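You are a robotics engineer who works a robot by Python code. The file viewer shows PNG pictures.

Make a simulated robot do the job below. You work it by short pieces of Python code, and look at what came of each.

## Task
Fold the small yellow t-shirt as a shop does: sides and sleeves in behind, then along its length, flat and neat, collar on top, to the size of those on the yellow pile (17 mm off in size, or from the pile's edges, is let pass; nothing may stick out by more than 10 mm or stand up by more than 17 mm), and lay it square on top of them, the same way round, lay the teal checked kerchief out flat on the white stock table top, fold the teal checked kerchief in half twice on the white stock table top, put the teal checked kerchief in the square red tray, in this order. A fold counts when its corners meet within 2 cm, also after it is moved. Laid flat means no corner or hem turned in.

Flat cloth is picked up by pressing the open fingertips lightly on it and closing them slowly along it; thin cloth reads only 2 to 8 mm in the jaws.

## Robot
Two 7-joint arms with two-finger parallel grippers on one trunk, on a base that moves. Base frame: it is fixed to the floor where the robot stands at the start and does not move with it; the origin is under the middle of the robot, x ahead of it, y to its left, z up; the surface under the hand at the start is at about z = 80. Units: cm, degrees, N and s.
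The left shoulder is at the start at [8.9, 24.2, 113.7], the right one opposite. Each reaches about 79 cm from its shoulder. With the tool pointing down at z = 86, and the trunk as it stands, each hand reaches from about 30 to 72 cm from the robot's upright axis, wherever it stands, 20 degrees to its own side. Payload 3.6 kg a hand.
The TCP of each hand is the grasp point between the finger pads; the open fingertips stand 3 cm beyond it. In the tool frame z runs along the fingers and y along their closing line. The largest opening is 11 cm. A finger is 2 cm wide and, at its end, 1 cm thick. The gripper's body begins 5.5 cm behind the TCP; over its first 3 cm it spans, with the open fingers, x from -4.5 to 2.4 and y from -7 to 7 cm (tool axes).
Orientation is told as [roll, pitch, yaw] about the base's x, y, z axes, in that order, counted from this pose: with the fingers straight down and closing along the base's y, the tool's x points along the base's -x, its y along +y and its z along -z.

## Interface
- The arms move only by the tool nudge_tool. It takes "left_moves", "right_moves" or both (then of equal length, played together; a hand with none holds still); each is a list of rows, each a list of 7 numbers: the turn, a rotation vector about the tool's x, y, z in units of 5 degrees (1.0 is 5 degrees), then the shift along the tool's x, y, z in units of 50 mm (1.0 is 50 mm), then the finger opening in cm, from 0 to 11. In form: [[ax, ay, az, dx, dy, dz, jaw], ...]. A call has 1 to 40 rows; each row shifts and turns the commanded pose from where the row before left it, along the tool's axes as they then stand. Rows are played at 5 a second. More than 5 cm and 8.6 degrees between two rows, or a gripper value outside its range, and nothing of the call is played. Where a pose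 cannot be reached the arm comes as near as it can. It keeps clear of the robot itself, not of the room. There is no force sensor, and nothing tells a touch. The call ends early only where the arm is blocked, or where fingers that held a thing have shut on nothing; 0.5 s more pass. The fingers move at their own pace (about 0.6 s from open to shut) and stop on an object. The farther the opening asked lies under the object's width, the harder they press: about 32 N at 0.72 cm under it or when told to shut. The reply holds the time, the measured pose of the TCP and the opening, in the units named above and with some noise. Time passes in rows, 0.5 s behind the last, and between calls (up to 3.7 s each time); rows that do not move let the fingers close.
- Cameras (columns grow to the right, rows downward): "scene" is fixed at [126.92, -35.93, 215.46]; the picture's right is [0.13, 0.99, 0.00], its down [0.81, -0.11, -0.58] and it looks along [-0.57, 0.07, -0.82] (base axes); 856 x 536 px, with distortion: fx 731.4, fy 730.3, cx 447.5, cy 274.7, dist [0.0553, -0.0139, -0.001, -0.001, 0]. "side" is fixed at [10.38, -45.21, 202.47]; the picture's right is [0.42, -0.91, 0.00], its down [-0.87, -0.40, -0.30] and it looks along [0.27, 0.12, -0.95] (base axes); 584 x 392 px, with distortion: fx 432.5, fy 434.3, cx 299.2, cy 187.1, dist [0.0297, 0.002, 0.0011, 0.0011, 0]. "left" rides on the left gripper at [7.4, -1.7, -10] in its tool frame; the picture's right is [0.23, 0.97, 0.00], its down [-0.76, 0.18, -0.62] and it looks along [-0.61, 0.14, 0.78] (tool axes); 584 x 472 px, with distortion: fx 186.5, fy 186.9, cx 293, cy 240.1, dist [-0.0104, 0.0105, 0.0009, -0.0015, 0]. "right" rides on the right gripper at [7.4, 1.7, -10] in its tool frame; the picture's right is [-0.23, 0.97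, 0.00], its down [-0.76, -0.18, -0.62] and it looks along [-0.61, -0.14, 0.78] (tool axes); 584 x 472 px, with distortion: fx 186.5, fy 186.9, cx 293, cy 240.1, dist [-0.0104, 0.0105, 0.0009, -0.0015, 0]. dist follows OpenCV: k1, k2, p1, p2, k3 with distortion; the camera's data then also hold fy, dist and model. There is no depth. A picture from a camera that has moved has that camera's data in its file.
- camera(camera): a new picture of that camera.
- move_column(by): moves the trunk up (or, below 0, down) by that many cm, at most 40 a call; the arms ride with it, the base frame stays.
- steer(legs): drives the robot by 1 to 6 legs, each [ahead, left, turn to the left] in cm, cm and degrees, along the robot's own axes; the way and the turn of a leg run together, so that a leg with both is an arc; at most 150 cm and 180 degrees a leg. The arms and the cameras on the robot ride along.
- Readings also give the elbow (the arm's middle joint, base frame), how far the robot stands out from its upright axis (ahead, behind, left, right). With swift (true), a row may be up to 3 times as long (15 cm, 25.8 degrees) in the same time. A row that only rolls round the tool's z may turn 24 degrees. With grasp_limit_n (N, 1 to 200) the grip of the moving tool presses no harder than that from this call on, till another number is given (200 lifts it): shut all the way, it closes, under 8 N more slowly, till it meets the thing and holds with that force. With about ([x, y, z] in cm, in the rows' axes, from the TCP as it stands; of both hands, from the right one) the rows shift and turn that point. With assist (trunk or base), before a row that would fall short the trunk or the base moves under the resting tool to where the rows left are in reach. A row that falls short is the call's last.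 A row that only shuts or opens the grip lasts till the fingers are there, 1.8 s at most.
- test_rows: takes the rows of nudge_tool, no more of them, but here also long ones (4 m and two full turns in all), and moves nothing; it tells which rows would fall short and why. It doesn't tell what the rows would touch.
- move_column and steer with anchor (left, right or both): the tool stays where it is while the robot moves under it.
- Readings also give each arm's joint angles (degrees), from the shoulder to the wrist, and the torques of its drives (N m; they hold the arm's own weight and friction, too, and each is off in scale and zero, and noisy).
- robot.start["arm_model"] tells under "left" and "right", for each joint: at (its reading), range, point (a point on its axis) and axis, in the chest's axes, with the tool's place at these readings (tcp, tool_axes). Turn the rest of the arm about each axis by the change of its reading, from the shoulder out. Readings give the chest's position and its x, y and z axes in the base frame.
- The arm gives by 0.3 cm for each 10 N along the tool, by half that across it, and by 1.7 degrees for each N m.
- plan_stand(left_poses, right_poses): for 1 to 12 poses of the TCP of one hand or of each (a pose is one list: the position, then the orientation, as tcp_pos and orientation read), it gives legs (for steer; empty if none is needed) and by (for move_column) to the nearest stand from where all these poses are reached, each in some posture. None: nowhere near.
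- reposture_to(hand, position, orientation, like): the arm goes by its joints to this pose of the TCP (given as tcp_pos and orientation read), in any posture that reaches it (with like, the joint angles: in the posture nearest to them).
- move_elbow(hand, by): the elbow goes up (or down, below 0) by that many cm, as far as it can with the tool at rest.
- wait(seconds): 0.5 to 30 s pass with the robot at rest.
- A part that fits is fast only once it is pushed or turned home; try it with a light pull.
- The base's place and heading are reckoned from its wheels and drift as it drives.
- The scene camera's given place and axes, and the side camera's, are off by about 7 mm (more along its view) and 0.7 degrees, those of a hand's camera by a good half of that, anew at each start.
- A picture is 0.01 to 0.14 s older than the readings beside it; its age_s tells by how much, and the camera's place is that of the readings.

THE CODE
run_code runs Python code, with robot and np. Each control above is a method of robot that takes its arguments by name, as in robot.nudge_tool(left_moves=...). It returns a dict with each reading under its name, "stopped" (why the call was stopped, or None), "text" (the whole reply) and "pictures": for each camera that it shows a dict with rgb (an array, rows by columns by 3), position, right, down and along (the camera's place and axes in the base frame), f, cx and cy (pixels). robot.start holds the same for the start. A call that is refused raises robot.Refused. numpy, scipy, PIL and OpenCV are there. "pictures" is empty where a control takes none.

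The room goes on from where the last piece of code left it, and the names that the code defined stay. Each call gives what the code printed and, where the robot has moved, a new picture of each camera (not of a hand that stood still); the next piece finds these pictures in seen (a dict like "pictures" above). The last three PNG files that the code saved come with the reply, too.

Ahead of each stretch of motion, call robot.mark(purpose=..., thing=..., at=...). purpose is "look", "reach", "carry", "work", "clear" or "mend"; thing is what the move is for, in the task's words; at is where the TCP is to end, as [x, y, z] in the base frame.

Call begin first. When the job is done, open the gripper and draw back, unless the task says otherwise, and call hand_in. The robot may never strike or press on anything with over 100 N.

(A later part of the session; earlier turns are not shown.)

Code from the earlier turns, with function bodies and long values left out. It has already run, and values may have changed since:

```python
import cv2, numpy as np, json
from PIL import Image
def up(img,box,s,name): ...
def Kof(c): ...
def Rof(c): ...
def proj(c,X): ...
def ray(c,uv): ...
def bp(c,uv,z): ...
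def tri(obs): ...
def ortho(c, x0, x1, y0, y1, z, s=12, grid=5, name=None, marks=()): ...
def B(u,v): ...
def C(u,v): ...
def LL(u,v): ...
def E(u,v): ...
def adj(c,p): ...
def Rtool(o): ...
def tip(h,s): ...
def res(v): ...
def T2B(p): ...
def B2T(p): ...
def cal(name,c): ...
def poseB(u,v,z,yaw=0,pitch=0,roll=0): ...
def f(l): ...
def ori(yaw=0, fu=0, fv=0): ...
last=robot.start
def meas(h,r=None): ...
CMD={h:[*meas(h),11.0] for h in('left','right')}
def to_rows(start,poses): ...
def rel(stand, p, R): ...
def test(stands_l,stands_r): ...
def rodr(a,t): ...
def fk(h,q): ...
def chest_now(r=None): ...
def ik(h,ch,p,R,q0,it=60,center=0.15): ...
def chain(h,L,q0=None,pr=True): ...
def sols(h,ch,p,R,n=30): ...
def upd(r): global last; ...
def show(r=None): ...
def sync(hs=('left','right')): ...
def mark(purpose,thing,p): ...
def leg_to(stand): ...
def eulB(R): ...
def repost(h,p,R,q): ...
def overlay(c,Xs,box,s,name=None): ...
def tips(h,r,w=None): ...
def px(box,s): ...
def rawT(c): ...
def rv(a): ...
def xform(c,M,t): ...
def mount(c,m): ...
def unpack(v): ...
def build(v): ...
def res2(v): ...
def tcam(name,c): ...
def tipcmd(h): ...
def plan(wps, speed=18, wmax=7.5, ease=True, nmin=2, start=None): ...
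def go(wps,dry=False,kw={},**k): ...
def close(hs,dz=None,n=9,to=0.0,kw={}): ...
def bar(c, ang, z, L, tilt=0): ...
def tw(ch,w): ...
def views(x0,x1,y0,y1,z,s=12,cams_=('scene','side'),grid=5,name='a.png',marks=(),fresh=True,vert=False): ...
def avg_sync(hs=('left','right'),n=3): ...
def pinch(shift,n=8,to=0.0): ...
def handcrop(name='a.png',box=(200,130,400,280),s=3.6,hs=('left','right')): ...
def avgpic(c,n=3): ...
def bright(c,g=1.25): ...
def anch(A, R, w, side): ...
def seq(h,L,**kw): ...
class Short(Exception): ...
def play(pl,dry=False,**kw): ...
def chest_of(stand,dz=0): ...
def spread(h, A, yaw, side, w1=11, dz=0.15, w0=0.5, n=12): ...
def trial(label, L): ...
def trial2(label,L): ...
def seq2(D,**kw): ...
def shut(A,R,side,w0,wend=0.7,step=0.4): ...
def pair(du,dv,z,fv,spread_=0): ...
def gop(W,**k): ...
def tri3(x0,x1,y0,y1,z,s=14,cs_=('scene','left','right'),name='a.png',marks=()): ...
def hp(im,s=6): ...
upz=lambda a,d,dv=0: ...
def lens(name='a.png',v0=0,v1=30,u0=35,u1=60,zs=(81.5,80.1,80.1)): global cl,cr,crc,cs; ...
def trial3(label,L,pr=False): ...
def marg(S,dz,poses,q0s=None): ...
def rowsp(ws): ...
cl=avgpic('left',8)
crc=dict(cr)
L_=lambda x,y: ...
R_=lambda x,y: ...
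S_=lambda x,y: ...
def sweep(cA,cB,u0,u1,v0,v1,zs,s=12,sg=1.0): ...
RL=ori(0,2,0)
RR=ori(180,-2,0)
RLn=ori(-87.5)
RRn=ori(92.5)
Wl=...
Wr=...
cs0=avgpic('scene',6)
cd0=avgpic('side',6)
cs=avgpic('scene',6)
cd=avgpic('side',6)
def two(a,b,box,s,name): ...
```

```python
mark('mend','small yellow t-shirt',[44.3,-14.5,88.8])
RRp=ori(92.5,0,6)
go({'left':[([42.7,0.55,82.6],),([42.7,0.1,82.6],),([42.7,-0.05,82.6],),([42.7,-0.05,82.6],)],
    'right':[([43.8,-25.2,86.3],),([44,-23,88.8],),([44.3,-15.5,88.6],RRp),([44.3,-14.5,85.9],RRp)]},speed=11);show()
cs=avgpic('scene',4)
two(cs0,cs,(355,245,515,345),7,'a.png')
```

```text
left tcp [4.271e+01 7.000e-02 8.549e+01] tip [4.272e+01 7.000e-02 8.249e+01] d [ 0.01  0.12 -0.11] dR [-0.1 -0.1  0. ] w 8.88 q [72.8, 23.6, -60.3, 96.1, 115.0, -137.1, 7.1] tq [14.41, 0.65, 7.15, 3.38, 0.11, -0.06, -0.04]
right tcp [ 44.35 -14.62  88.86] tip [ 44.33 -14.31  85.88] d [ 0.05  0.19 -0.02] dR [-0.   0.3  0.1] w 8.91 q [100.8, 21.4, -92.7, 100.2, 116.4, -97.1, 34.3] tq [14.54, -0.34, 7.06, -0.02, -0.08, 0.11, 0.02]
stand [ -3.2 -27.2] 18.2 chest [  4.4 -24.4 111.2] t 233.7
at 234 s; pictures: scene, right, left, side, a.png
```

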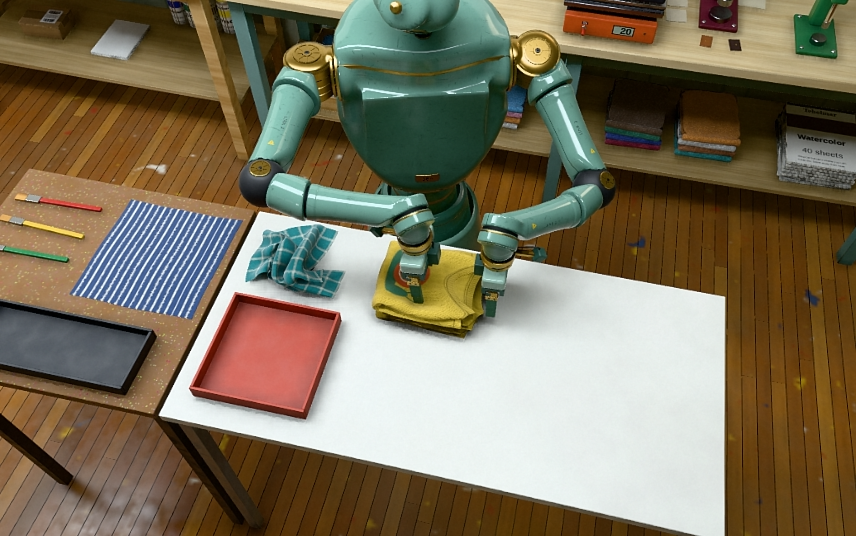

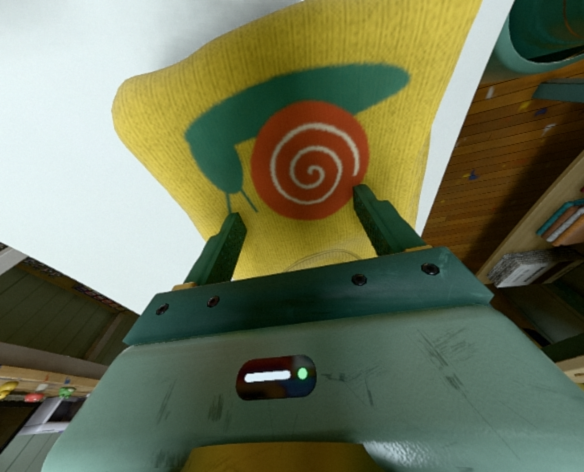

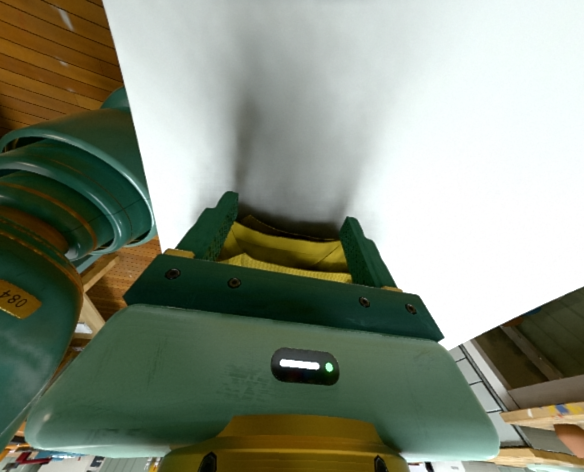

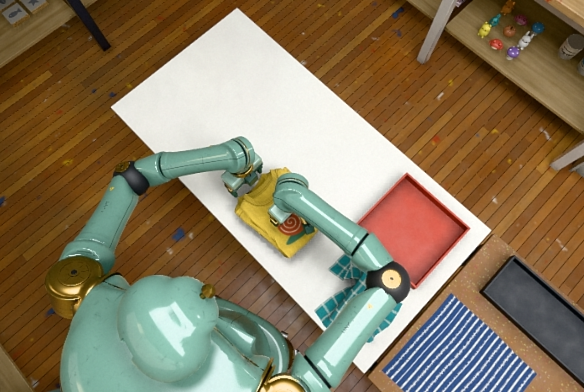

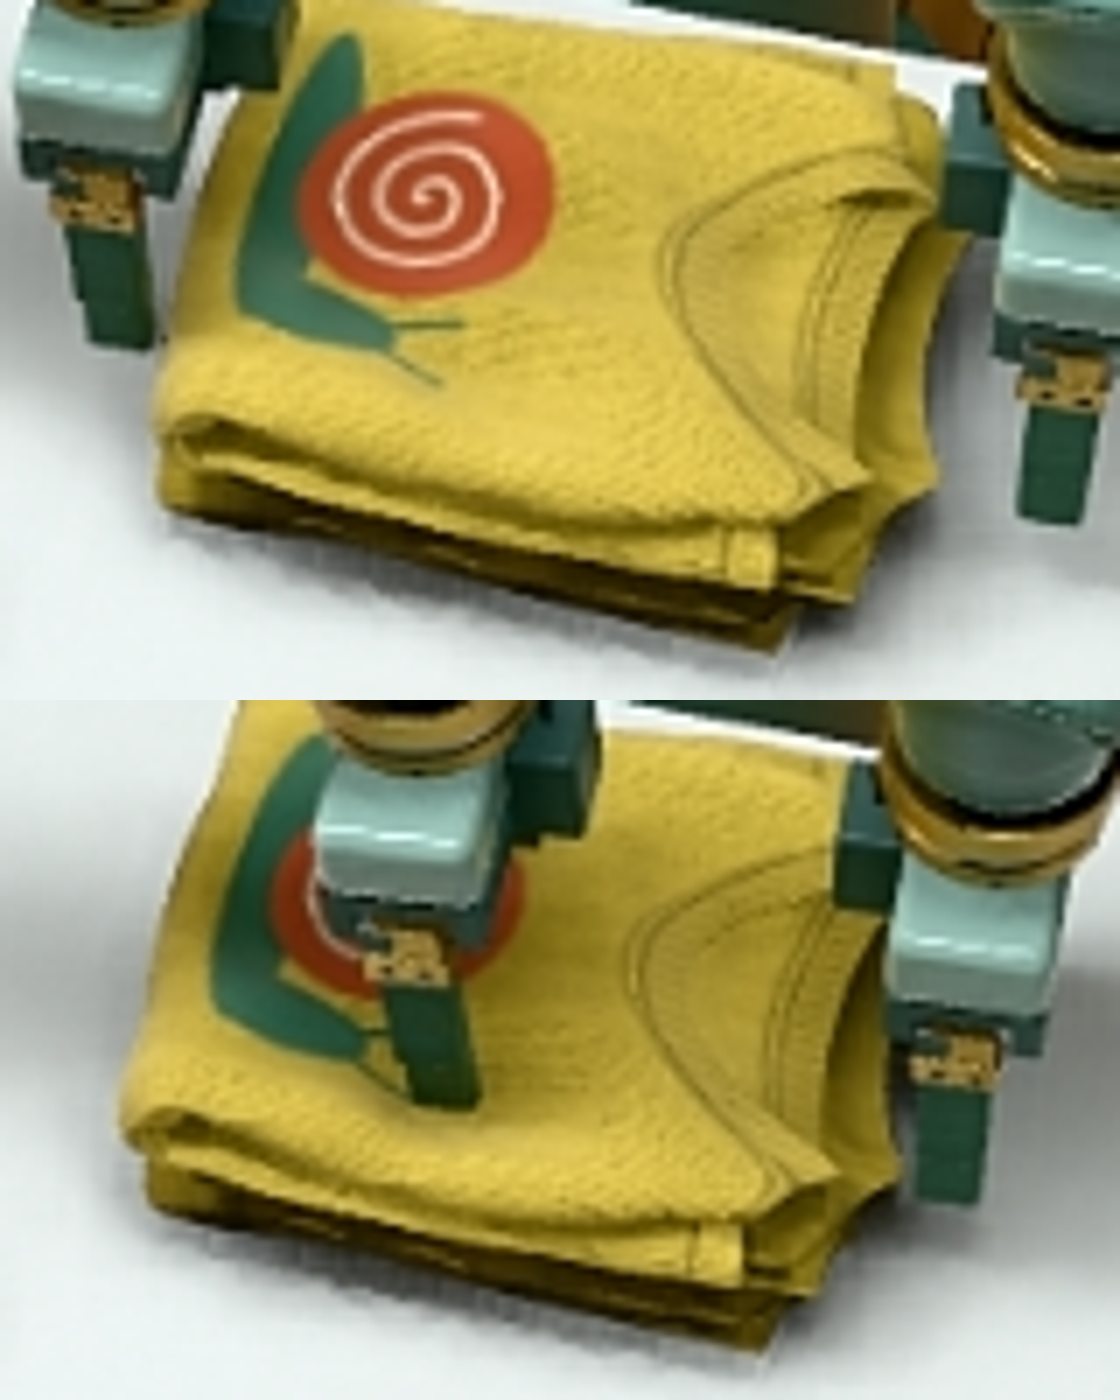

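```python
for z in(85.4,85.05):
    go({'right':[([44.3,-14.5,z],)]},speed=3)
    p,R=meas('right');d=p-CMD['right'][0];print(z,d.round(2),last['right_joint torques'])
    if d[2]>0.08: break
up(avgpic('scene',3)['rgb'],(355,245,515,345),7,'a.png')
```

```text
85.4 [0.   0.16 0.09] [13.42, -0.9, 5.94, -0.5, 0.04, 0.11, 0.03]
at 235 s; pictures: scene, right, side, a.png
```

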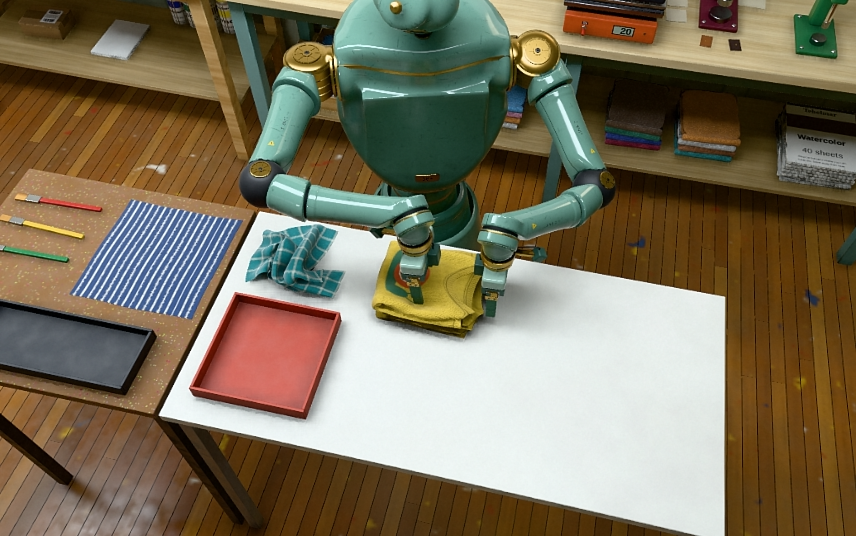

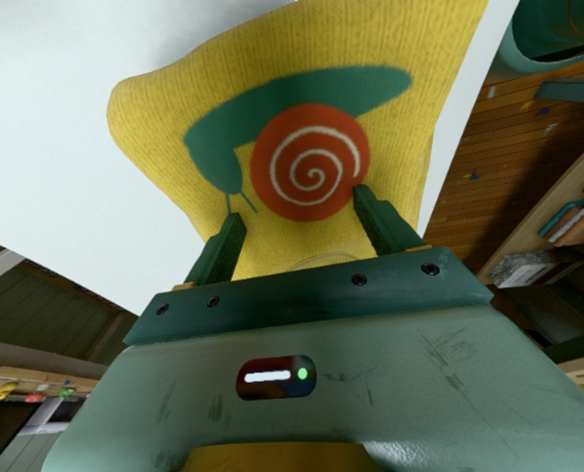

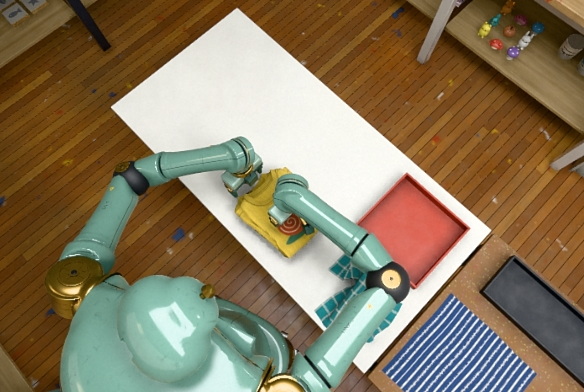

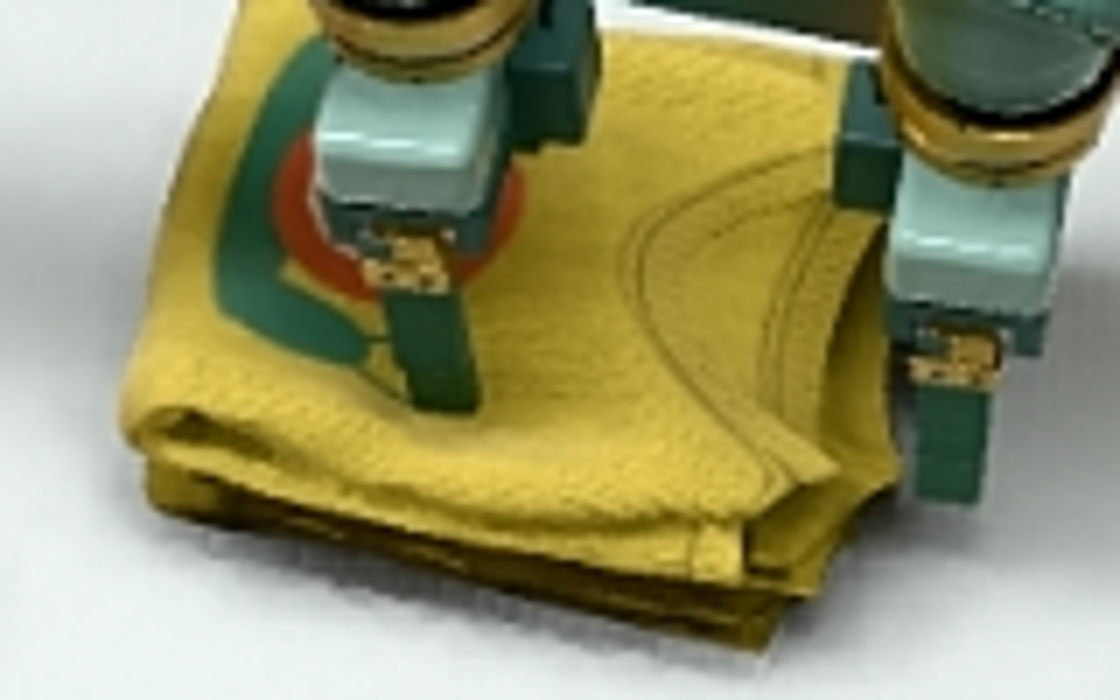

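```python
mark('mend','small yellow t-shirt',[43.9,-13.3,88.4])
go({'right':[([43.9,-13.0,85.35],ori(94.8,0,6))]},speed=2);show()
cs=avgpic('scene',4);cd=avgpic('side',4)
two(cs0,cs,(355,245,515,345),7,'a.png')
up(cd['rgb'],(215,155,335,265),8,'b.png')
```

```text
left tcp [4.27e+01 7.00e-02 8.55e+01] tip [4.271e+01 7.000e-02 8.250e+01] d [ 0.    0.12 -0.1 ] dR [ 0.  -0.1  0.1] w 8.88 q [72.7, 23.6, -60.3, 96.1, 115.0, -137.1, 7.0] tq [14.6, 0.76, 7.07, 3.37, 0.11, 0.05, -0.05]
right tcp [ 43.93 -13.22  88.41] tip [ 43.93 -12.91  85.43] d [0.03 0.09 0.08] dR [-0.1 -0.  -0.1] w 8.91 q [100.1, 18.7, -92.8, 98.2, 115.5, -97.1, 33.0] tq [13.5, -1.35, 6.47, -0.37, 0.01, 0.6, 0.02]
stand [ -3.2 -27.2] 18.2 chest [  4.4 -24.5 111.2] t 236.8
at 237 s; pictures: scene, right, side, a.png, b.png
```

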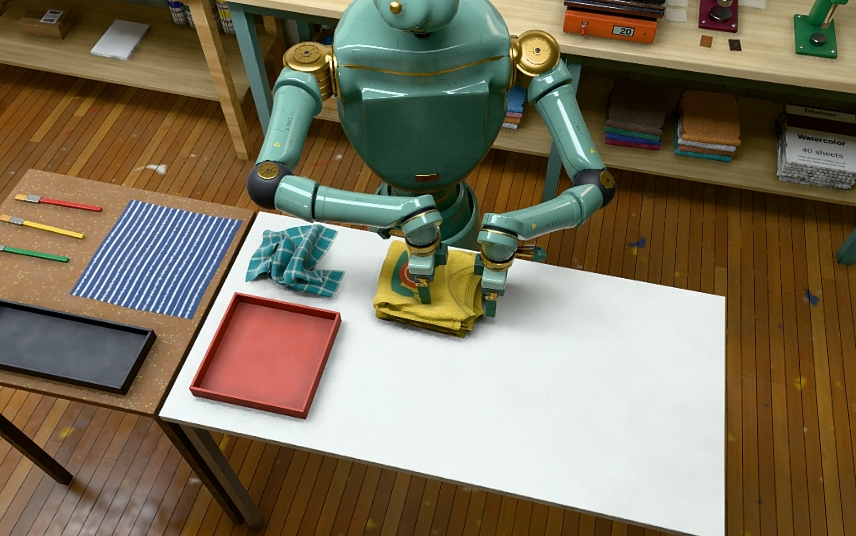

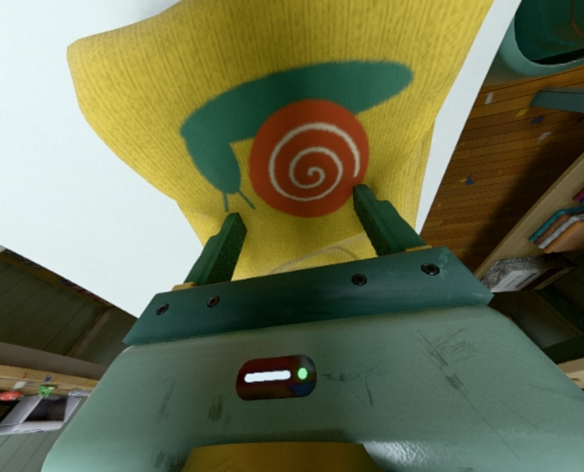

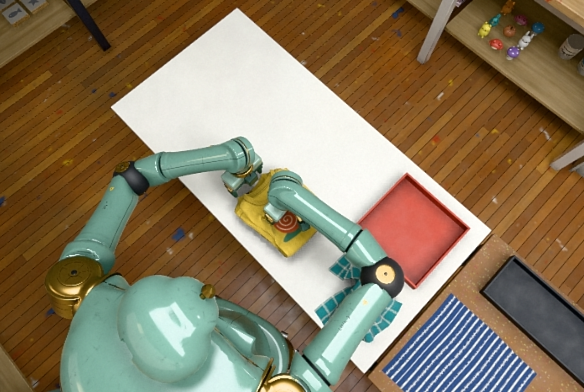

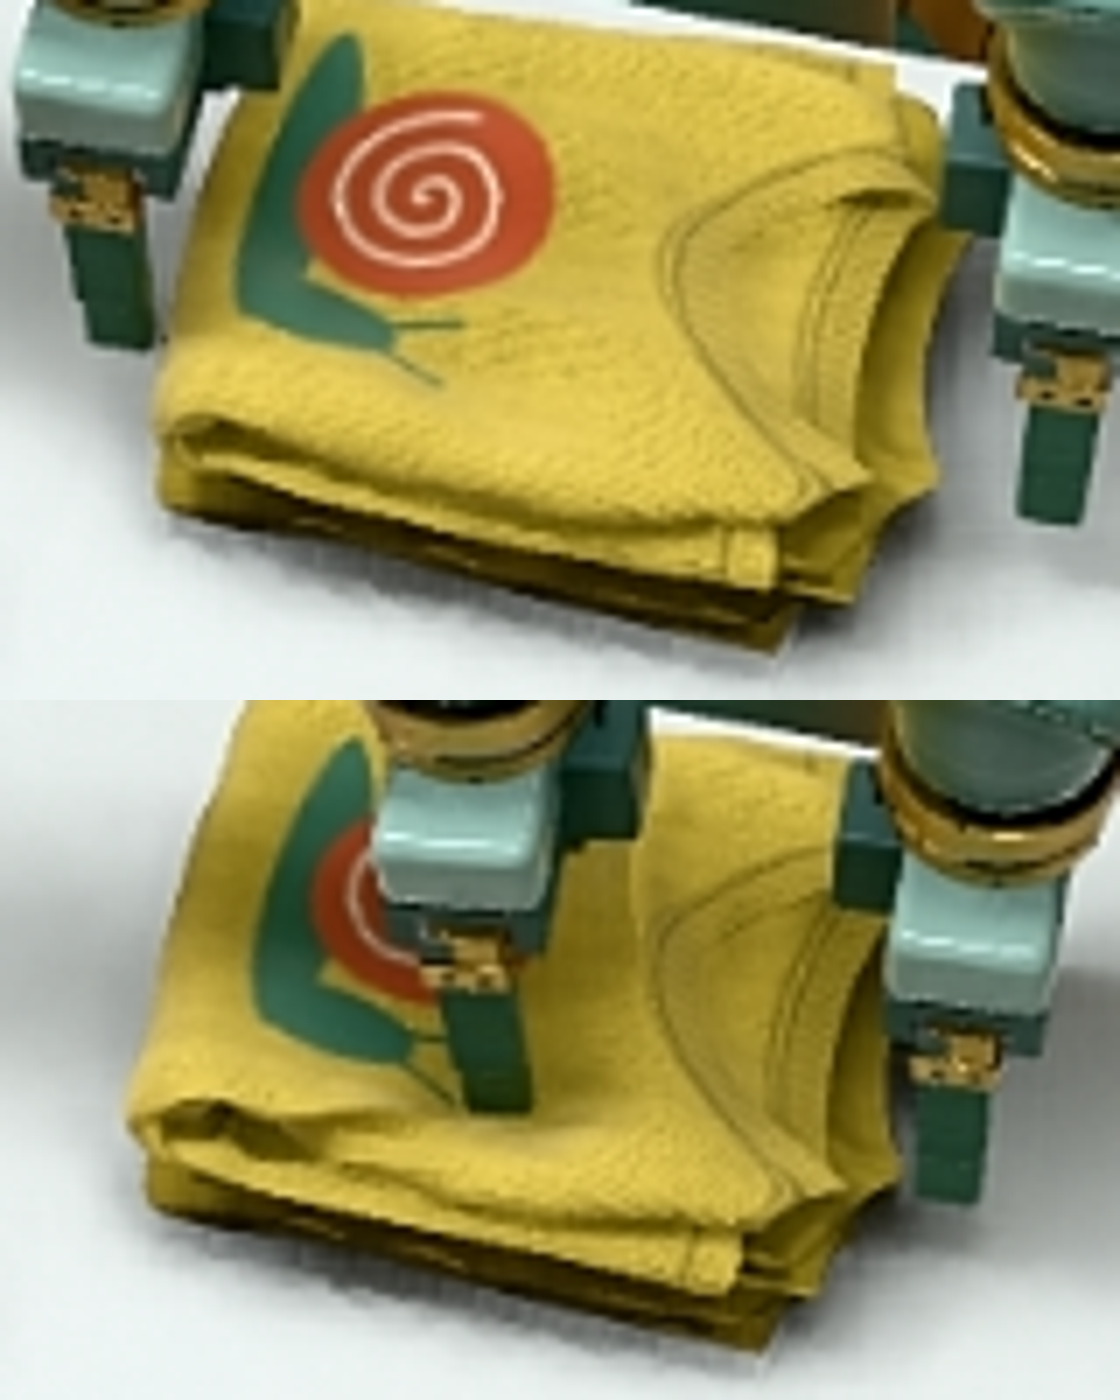

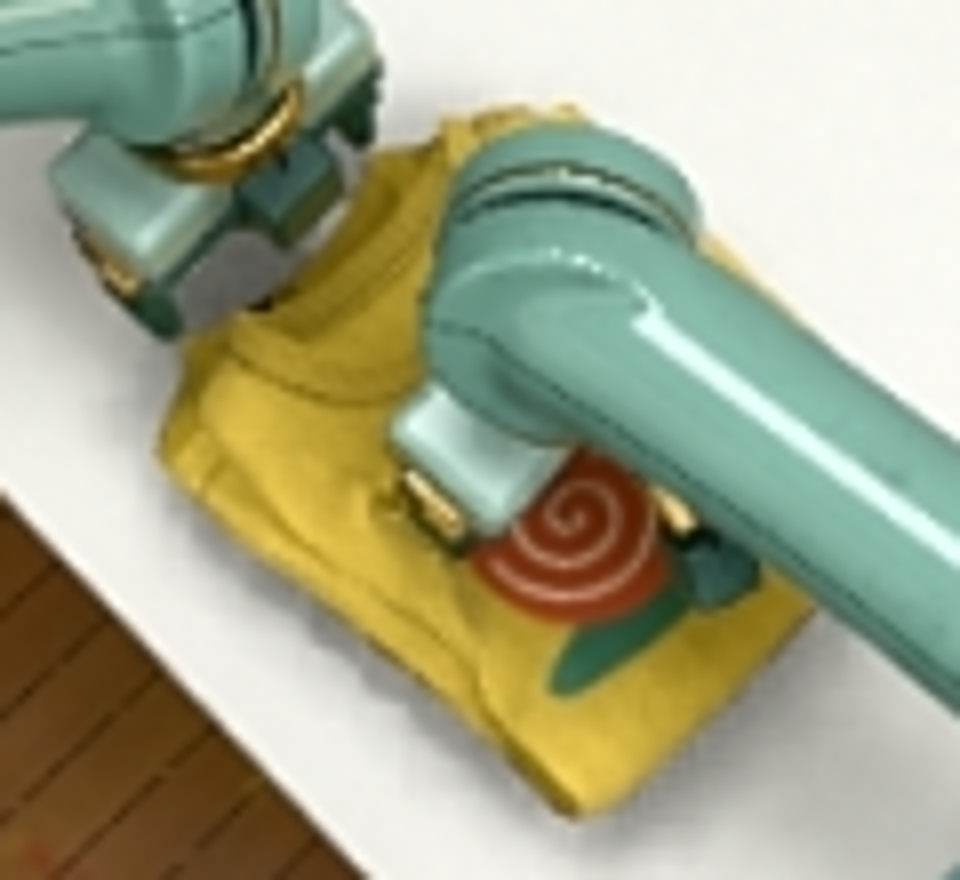

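```python
mark('mend','small yellow t-shirt',[44.2,-15,88.4])
go({'right':[([44.2,-14.6,85.4],RRp)]},speed=2.5)
mark('clear','small yellow t-shirt',[52,-20,96])
Wr=[([44.2,-14.7,88.5],RRp),([49,-17,93],ori(110),7),([55,-18,94],ori(140),6)]
Wl=[([42.7,1.5,85.5],),([43,1.5,90],ori(-55),6.5),([43.3,-2.5,90.5],ori(2.5),5.5)]
go({'left':Wl,'right':Wr},speed=14);show()
lens(v0=-28,v1=4,u0=31,u1=56,zs=(85,85,85))
up(cs['rgb'],(365,235,505,345),10,'b.png')
up(cl['rgb'],(130,110,380,290),5.6,'c.png')
```

```text
left tcp [43.37 -2.36 93.39] tip [43.36 -2.35 90.39] d [ 0.07  0.14 -0.11] dR [ 0.1  0.2 -0. ] w 5.48 q [99.1, 24.6, -81.9, 95.2, 128.0, -119.7, 95.1] tq [14.47, 1.3, 8.74, 0.43, 0.07, 0.02, -0.09]
right tcp [ 55.04 -17.86  96.92] tip [ 55.04 -17.87  93.92] d [ 0.04  0.14 -0.08] dR [-0.1 -0.  -0.1] w 6.01 q [104.2, 19.9, -82.1, 77.2, 131.4, -122.1, -22.1] tq [17.87, -0.1, 6.63, -0.37, 0.05, -0.11, 0.11]
stand [ -3.2 -27.2] 18.2 chest [  4.5 -24.4 111.1] t 242.3
at 242 s; pictures: scene, right, left, side, a.png, b.png, c.png
```

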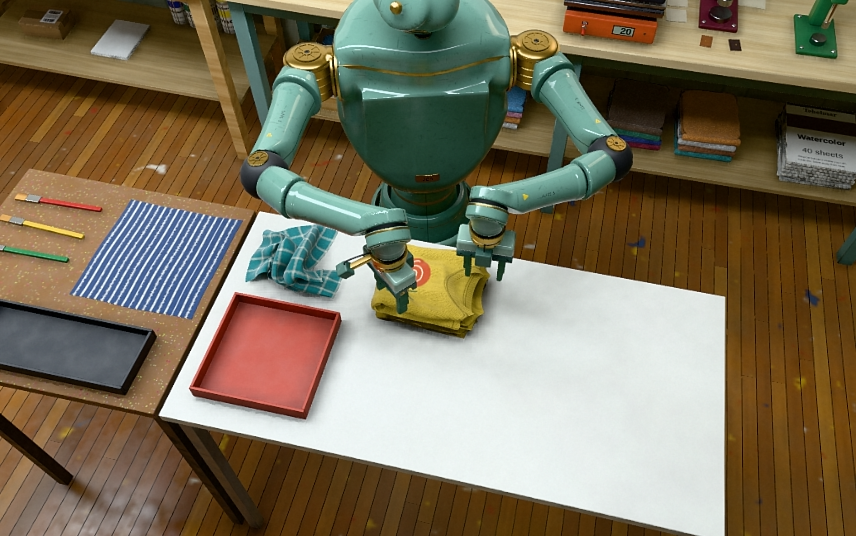

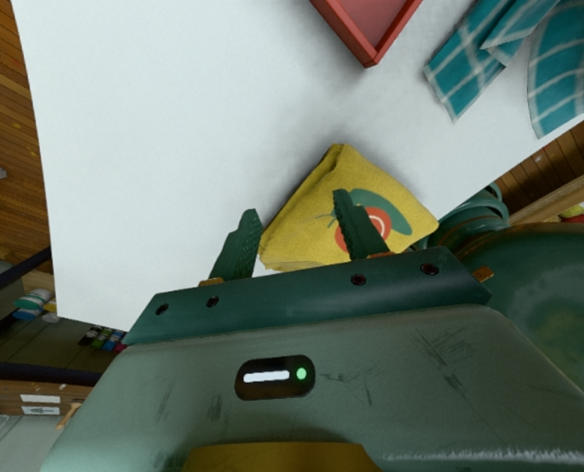

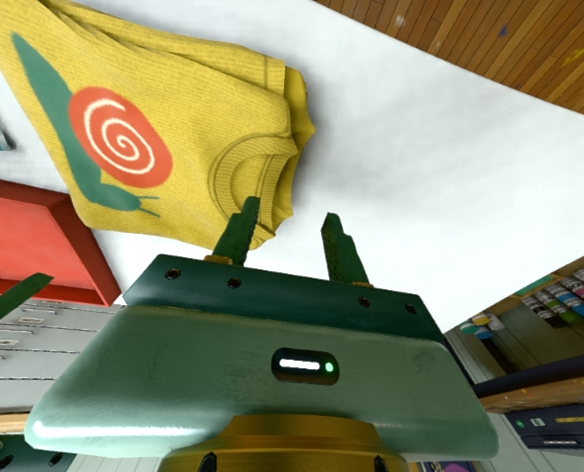

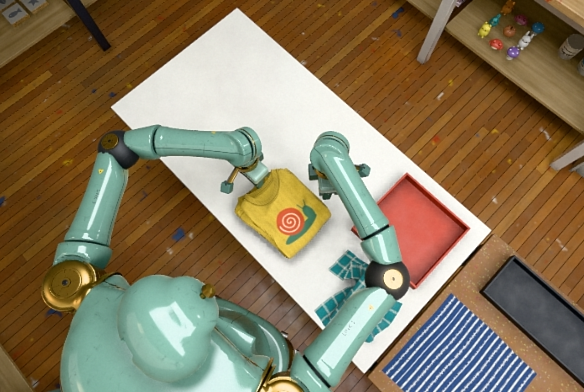

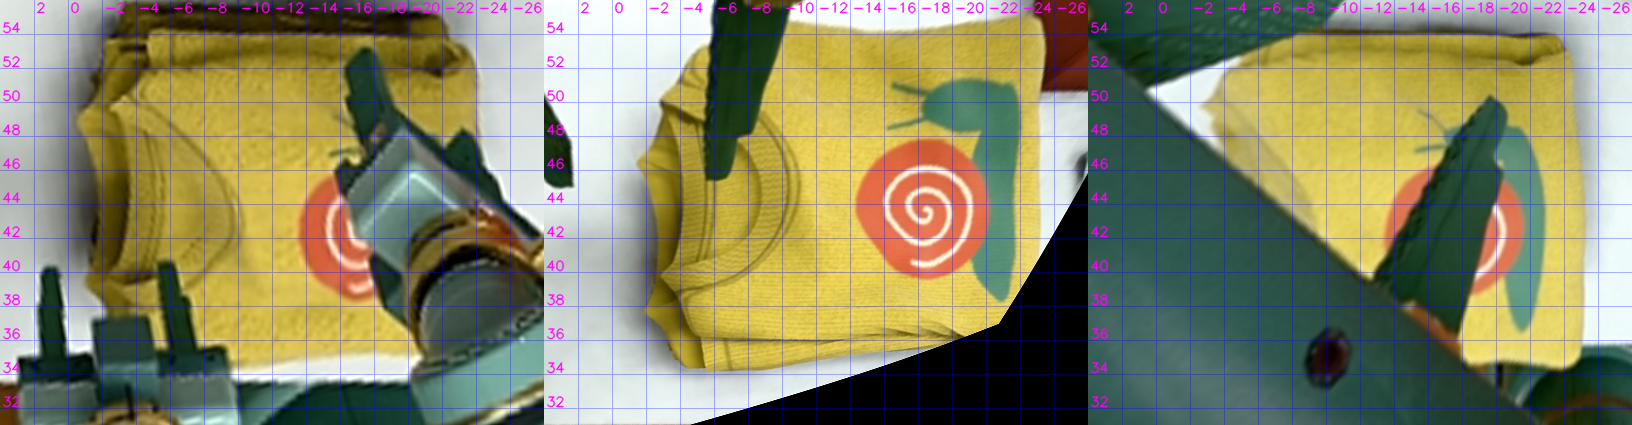

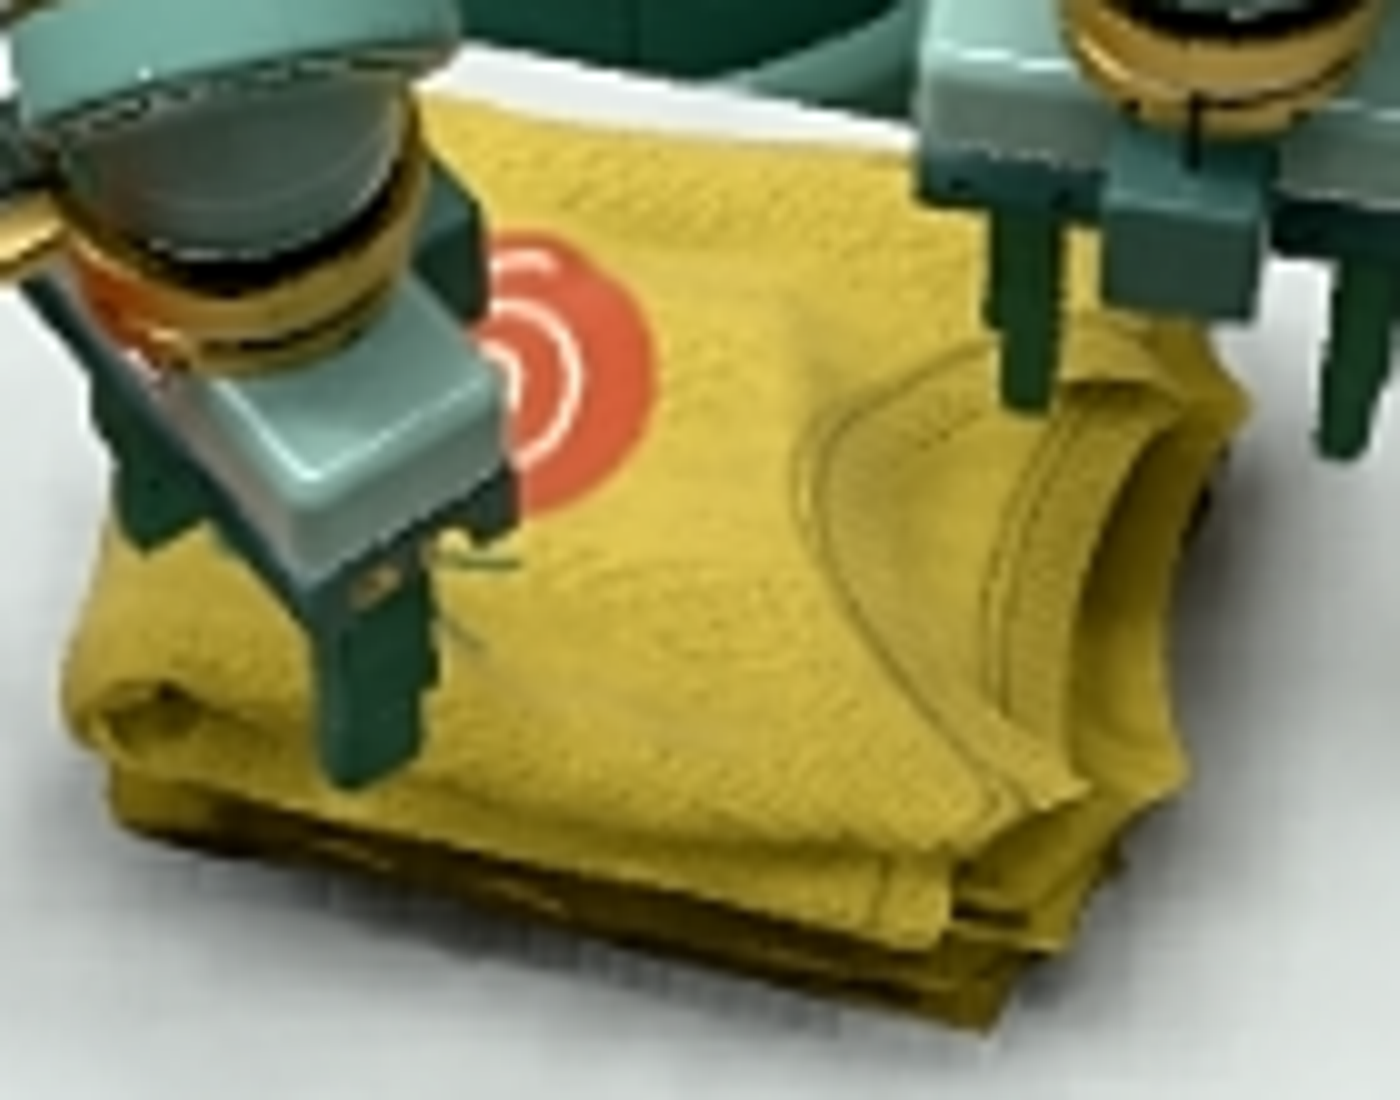

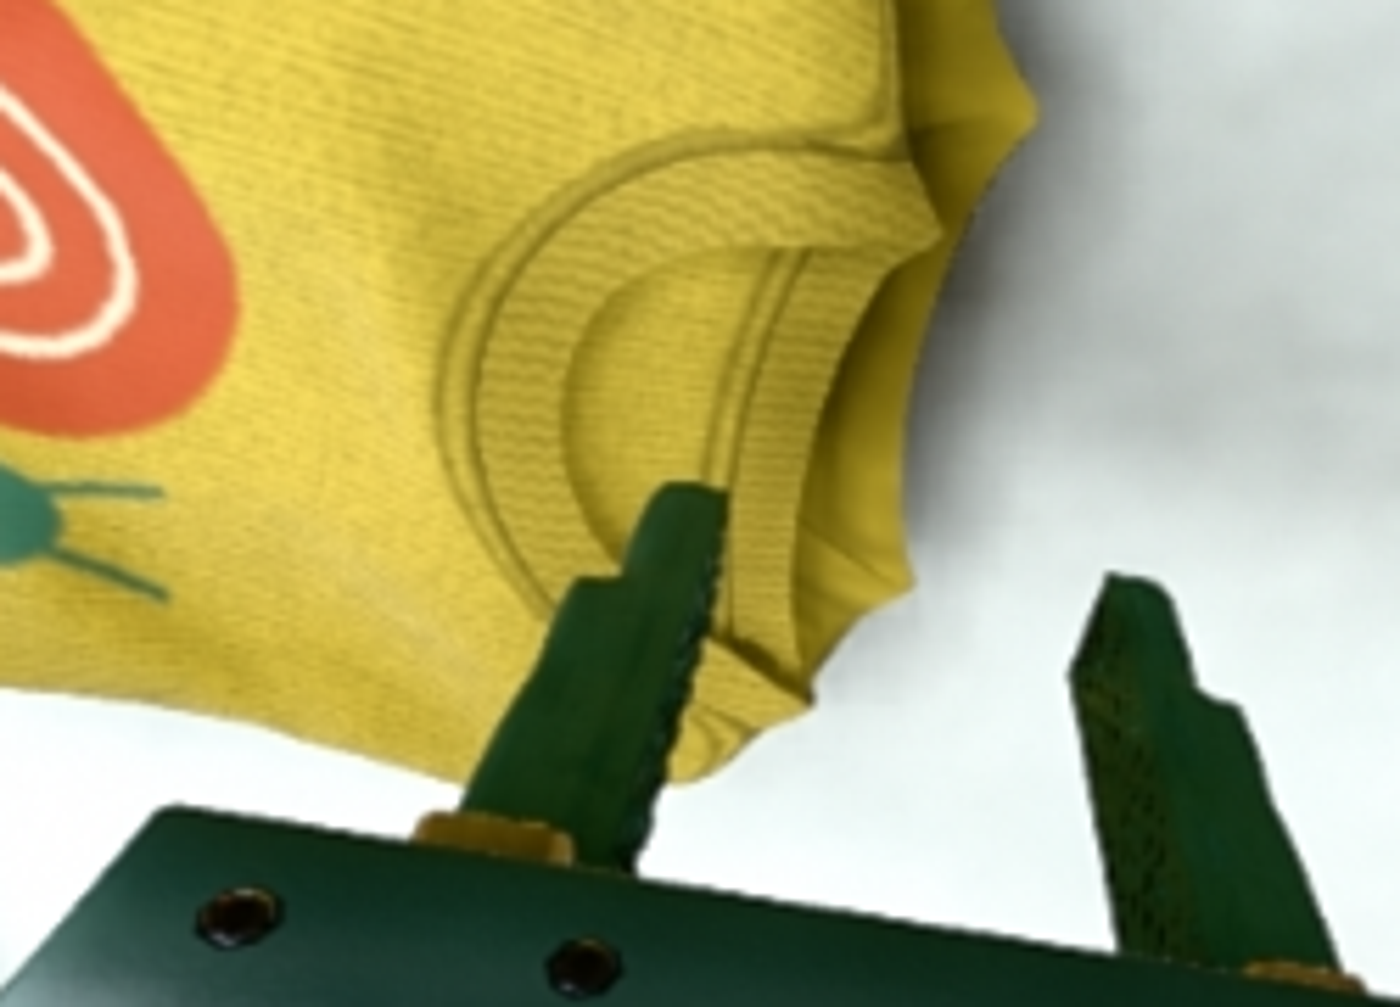

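```python
j=CMD['left'][2],CMD['right'][2];sync();CMD['left'][2],CMD['right'][2]=j
mark('reach','small yellow t-shirt',[44.3,-4.4,87.3])
Rq=ori(2.5,0,-11)
go({'left':[anch([44.3,-7.0,88.0],Rq,4.5,-1),anch([44.3,-7.2,85.1],Rq,4.5,-1)]},speed=9)
for z in(85.1,84.8,84.55,84.3,84.05):
    if z<85.1: seq('left',[anch([44.3,-7.2,z],Rq,4.5,-1)])
    p,R=meas('left');d=p-CMD['left'][0];print(z,d.round(2),last['left_joint torques'])
    if d[2]>0.09: break
handcrop('a.png',box=(200,140,380,280),s=7,hs=('left',))
```

```text
85.1 [ 0.01 -0.05 -0.04] [15.18, 0.88, 7.94, 2.45, 0.22, 0.12, -0.03]
84.8 [-0.01 -0.02  0.08] [13.93, 1.83, 7.38, 1.53, 0.22, 0.21, -0.13]
84.55 [-0.06  0.    0.15] [12.83, 0.58, 6.64, 2.05, 0.2, 0.13, -0.04]
at 245 s; pictures: scene, left, side, a.png
```

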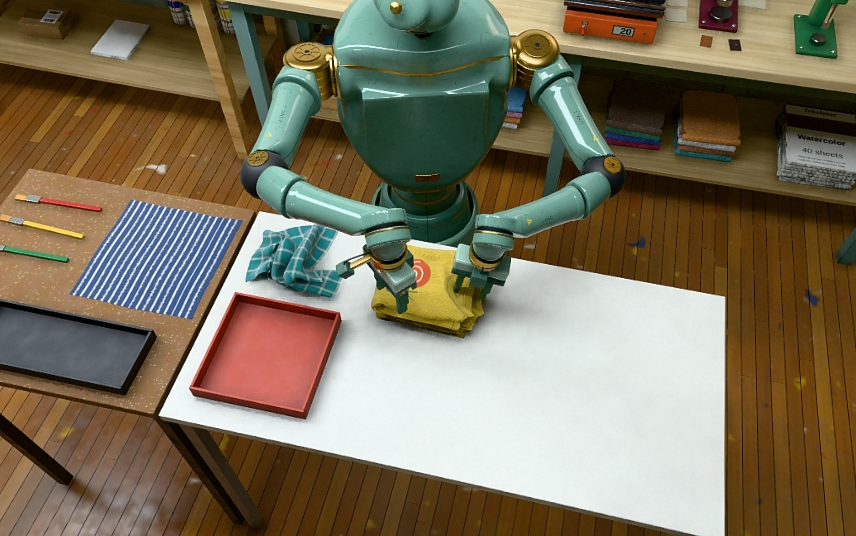

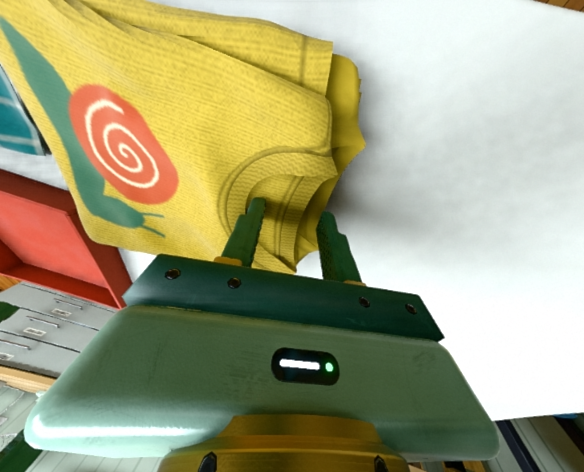

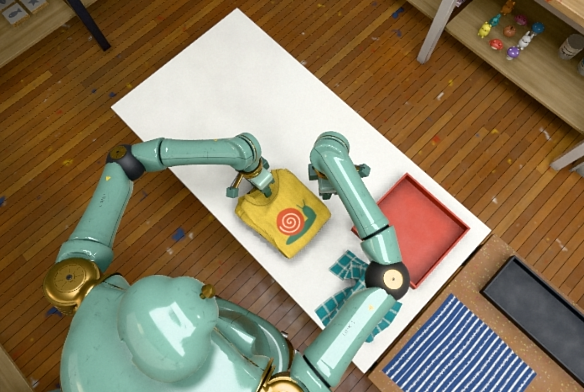

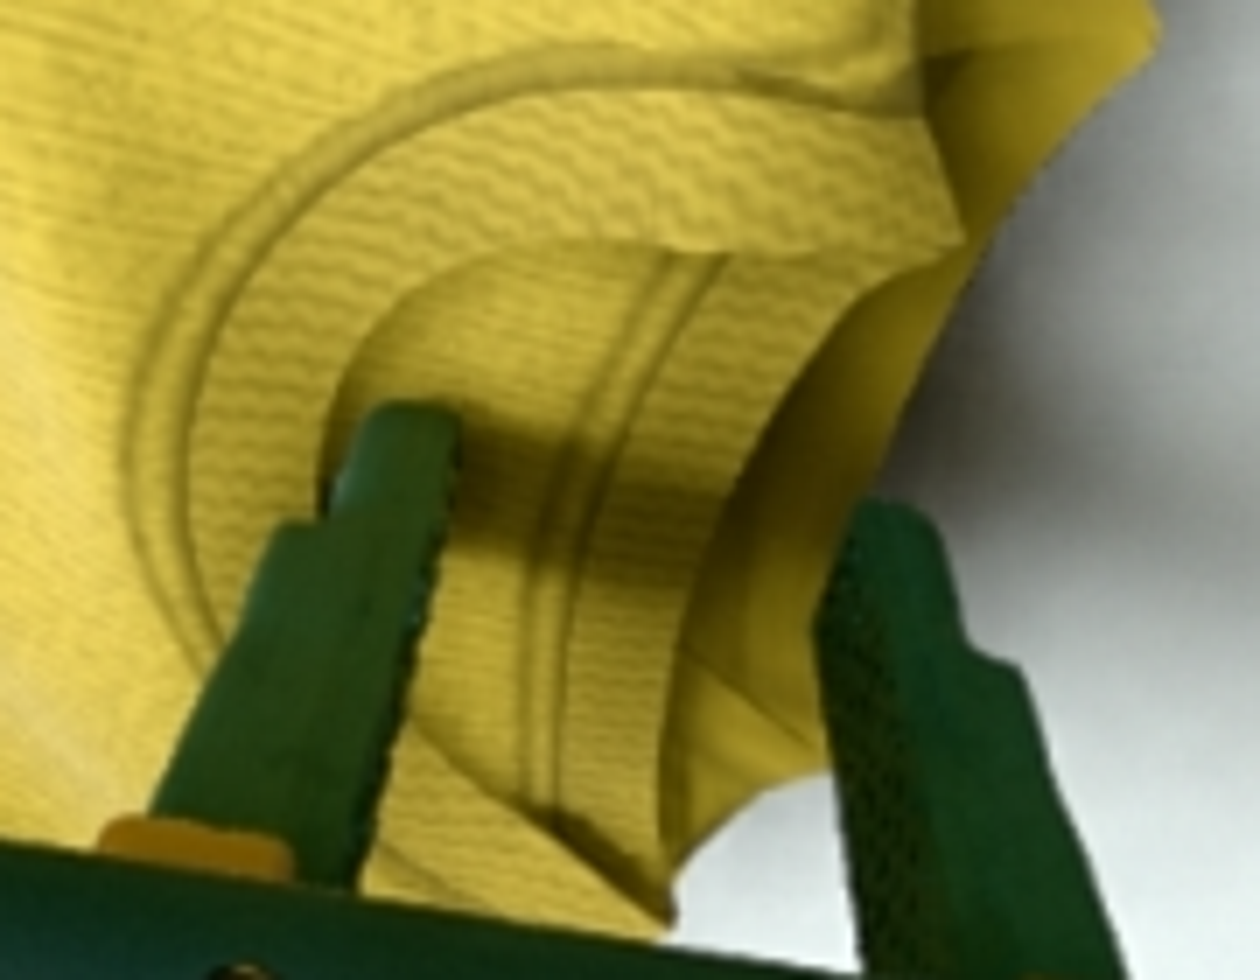

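```python
mark('mend','small yellow t-shirt',[44.3,-5.2,87.2])
seq('left',[anch([44.3,-7.2,84.55],ori(2.5,0,-9),3.9,-1),anch([44.3,-7.2,84.5],ori(2.5,0,-8),3.4,-1)])
p,R=meas('left');d=p-CMD['left'][0];print(d.round(2),last['left_joint torques'],last['left_grip_width'])
handcrop('a.png',box=(200,140,380,280),s=7,hs=('left',))
```

```text
[-0.06  0.05  0.05] [14.41, -0.47, 7.84, 1.38, 0.28, 0.26, -0.07] 3.4
at 246 s; pictures: scene, left, side, a.png
```

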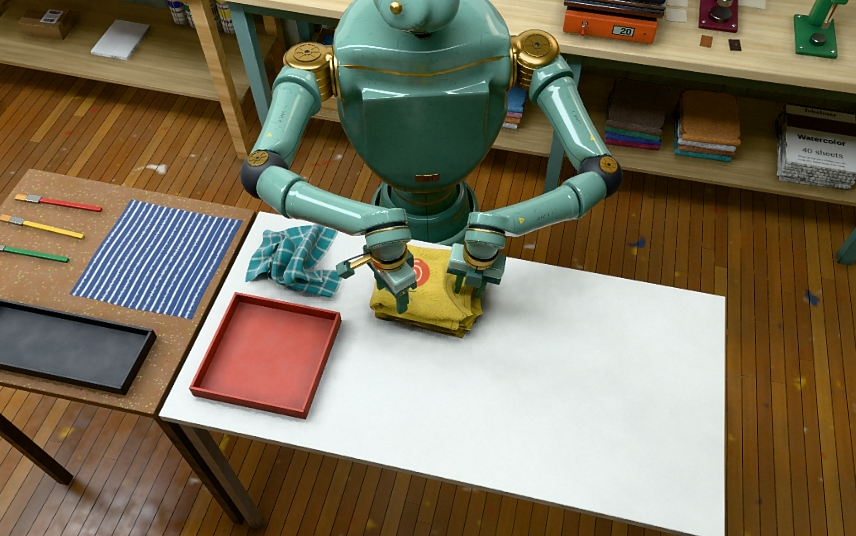

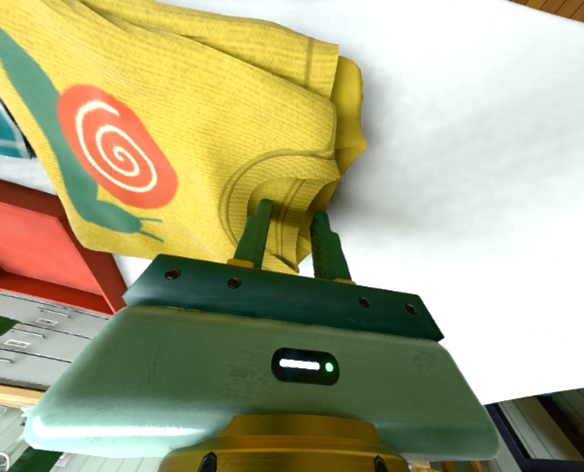

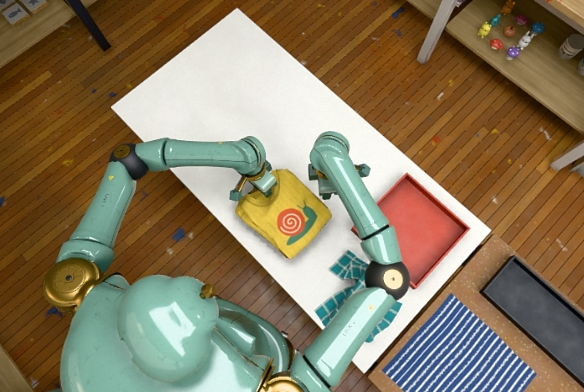

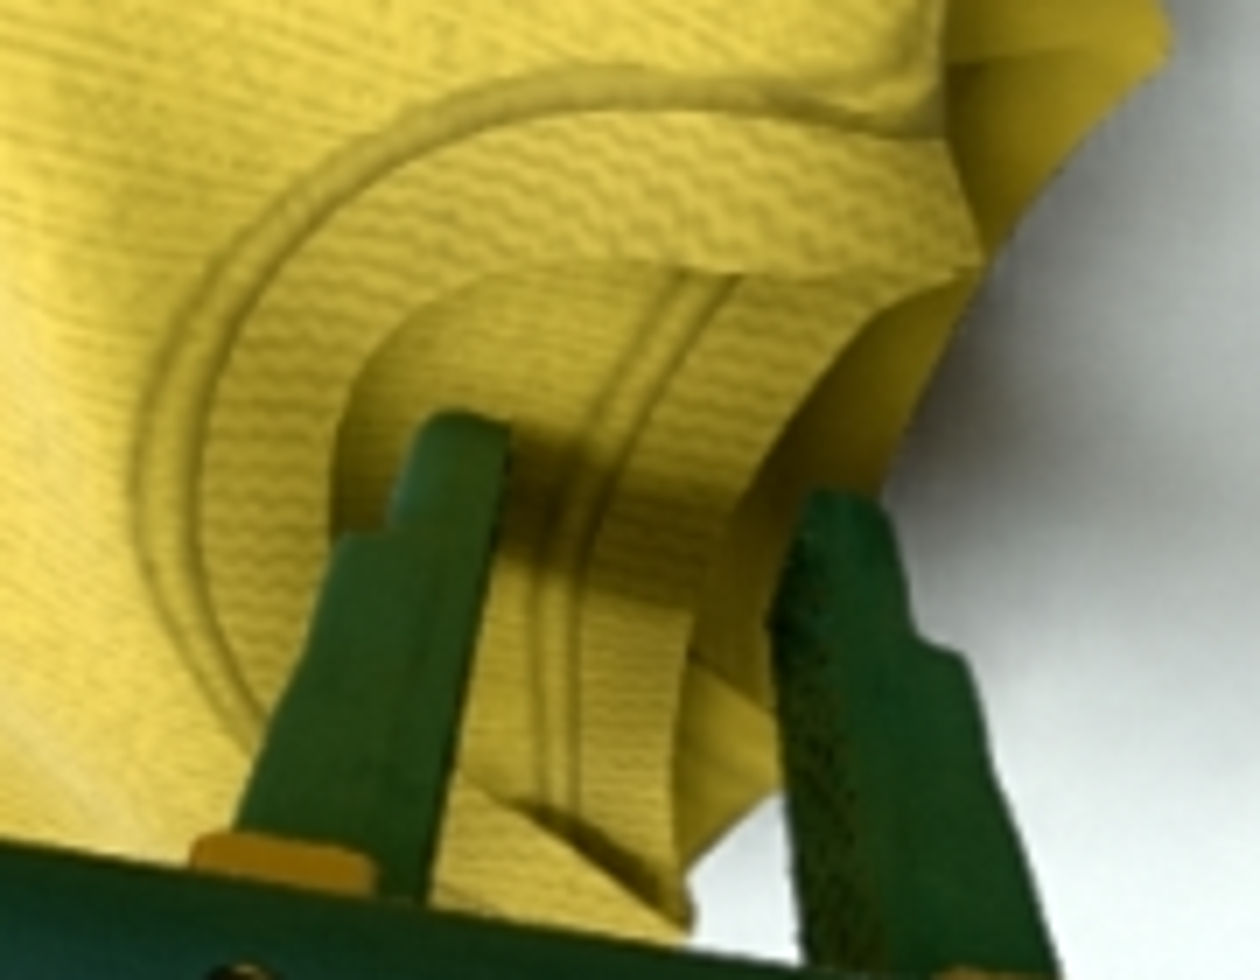

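```python
seq('left',[anch([44.3,-7.7,84.55],ori(2.5,0,-6),3.8,-1),anch([44.3,-7.8,84.15],ori(2.5,0,-3),3.8,-1)])
p,R=meas('left');d=p-CMD['left'][0];print(d.round(2),last['left_joint torques'],last['left_grip_width'])
handcrop('a.png',box=(200,140,380,280),s=7,hs=('left',))
```

```text
[ 0.   -0.03  0.19] [14.07, -0.84, 7.08, 0.65, -0.11, 0.17, -0.07] 3.76
at 247 s; pictures: scene, left, side, a.png
```

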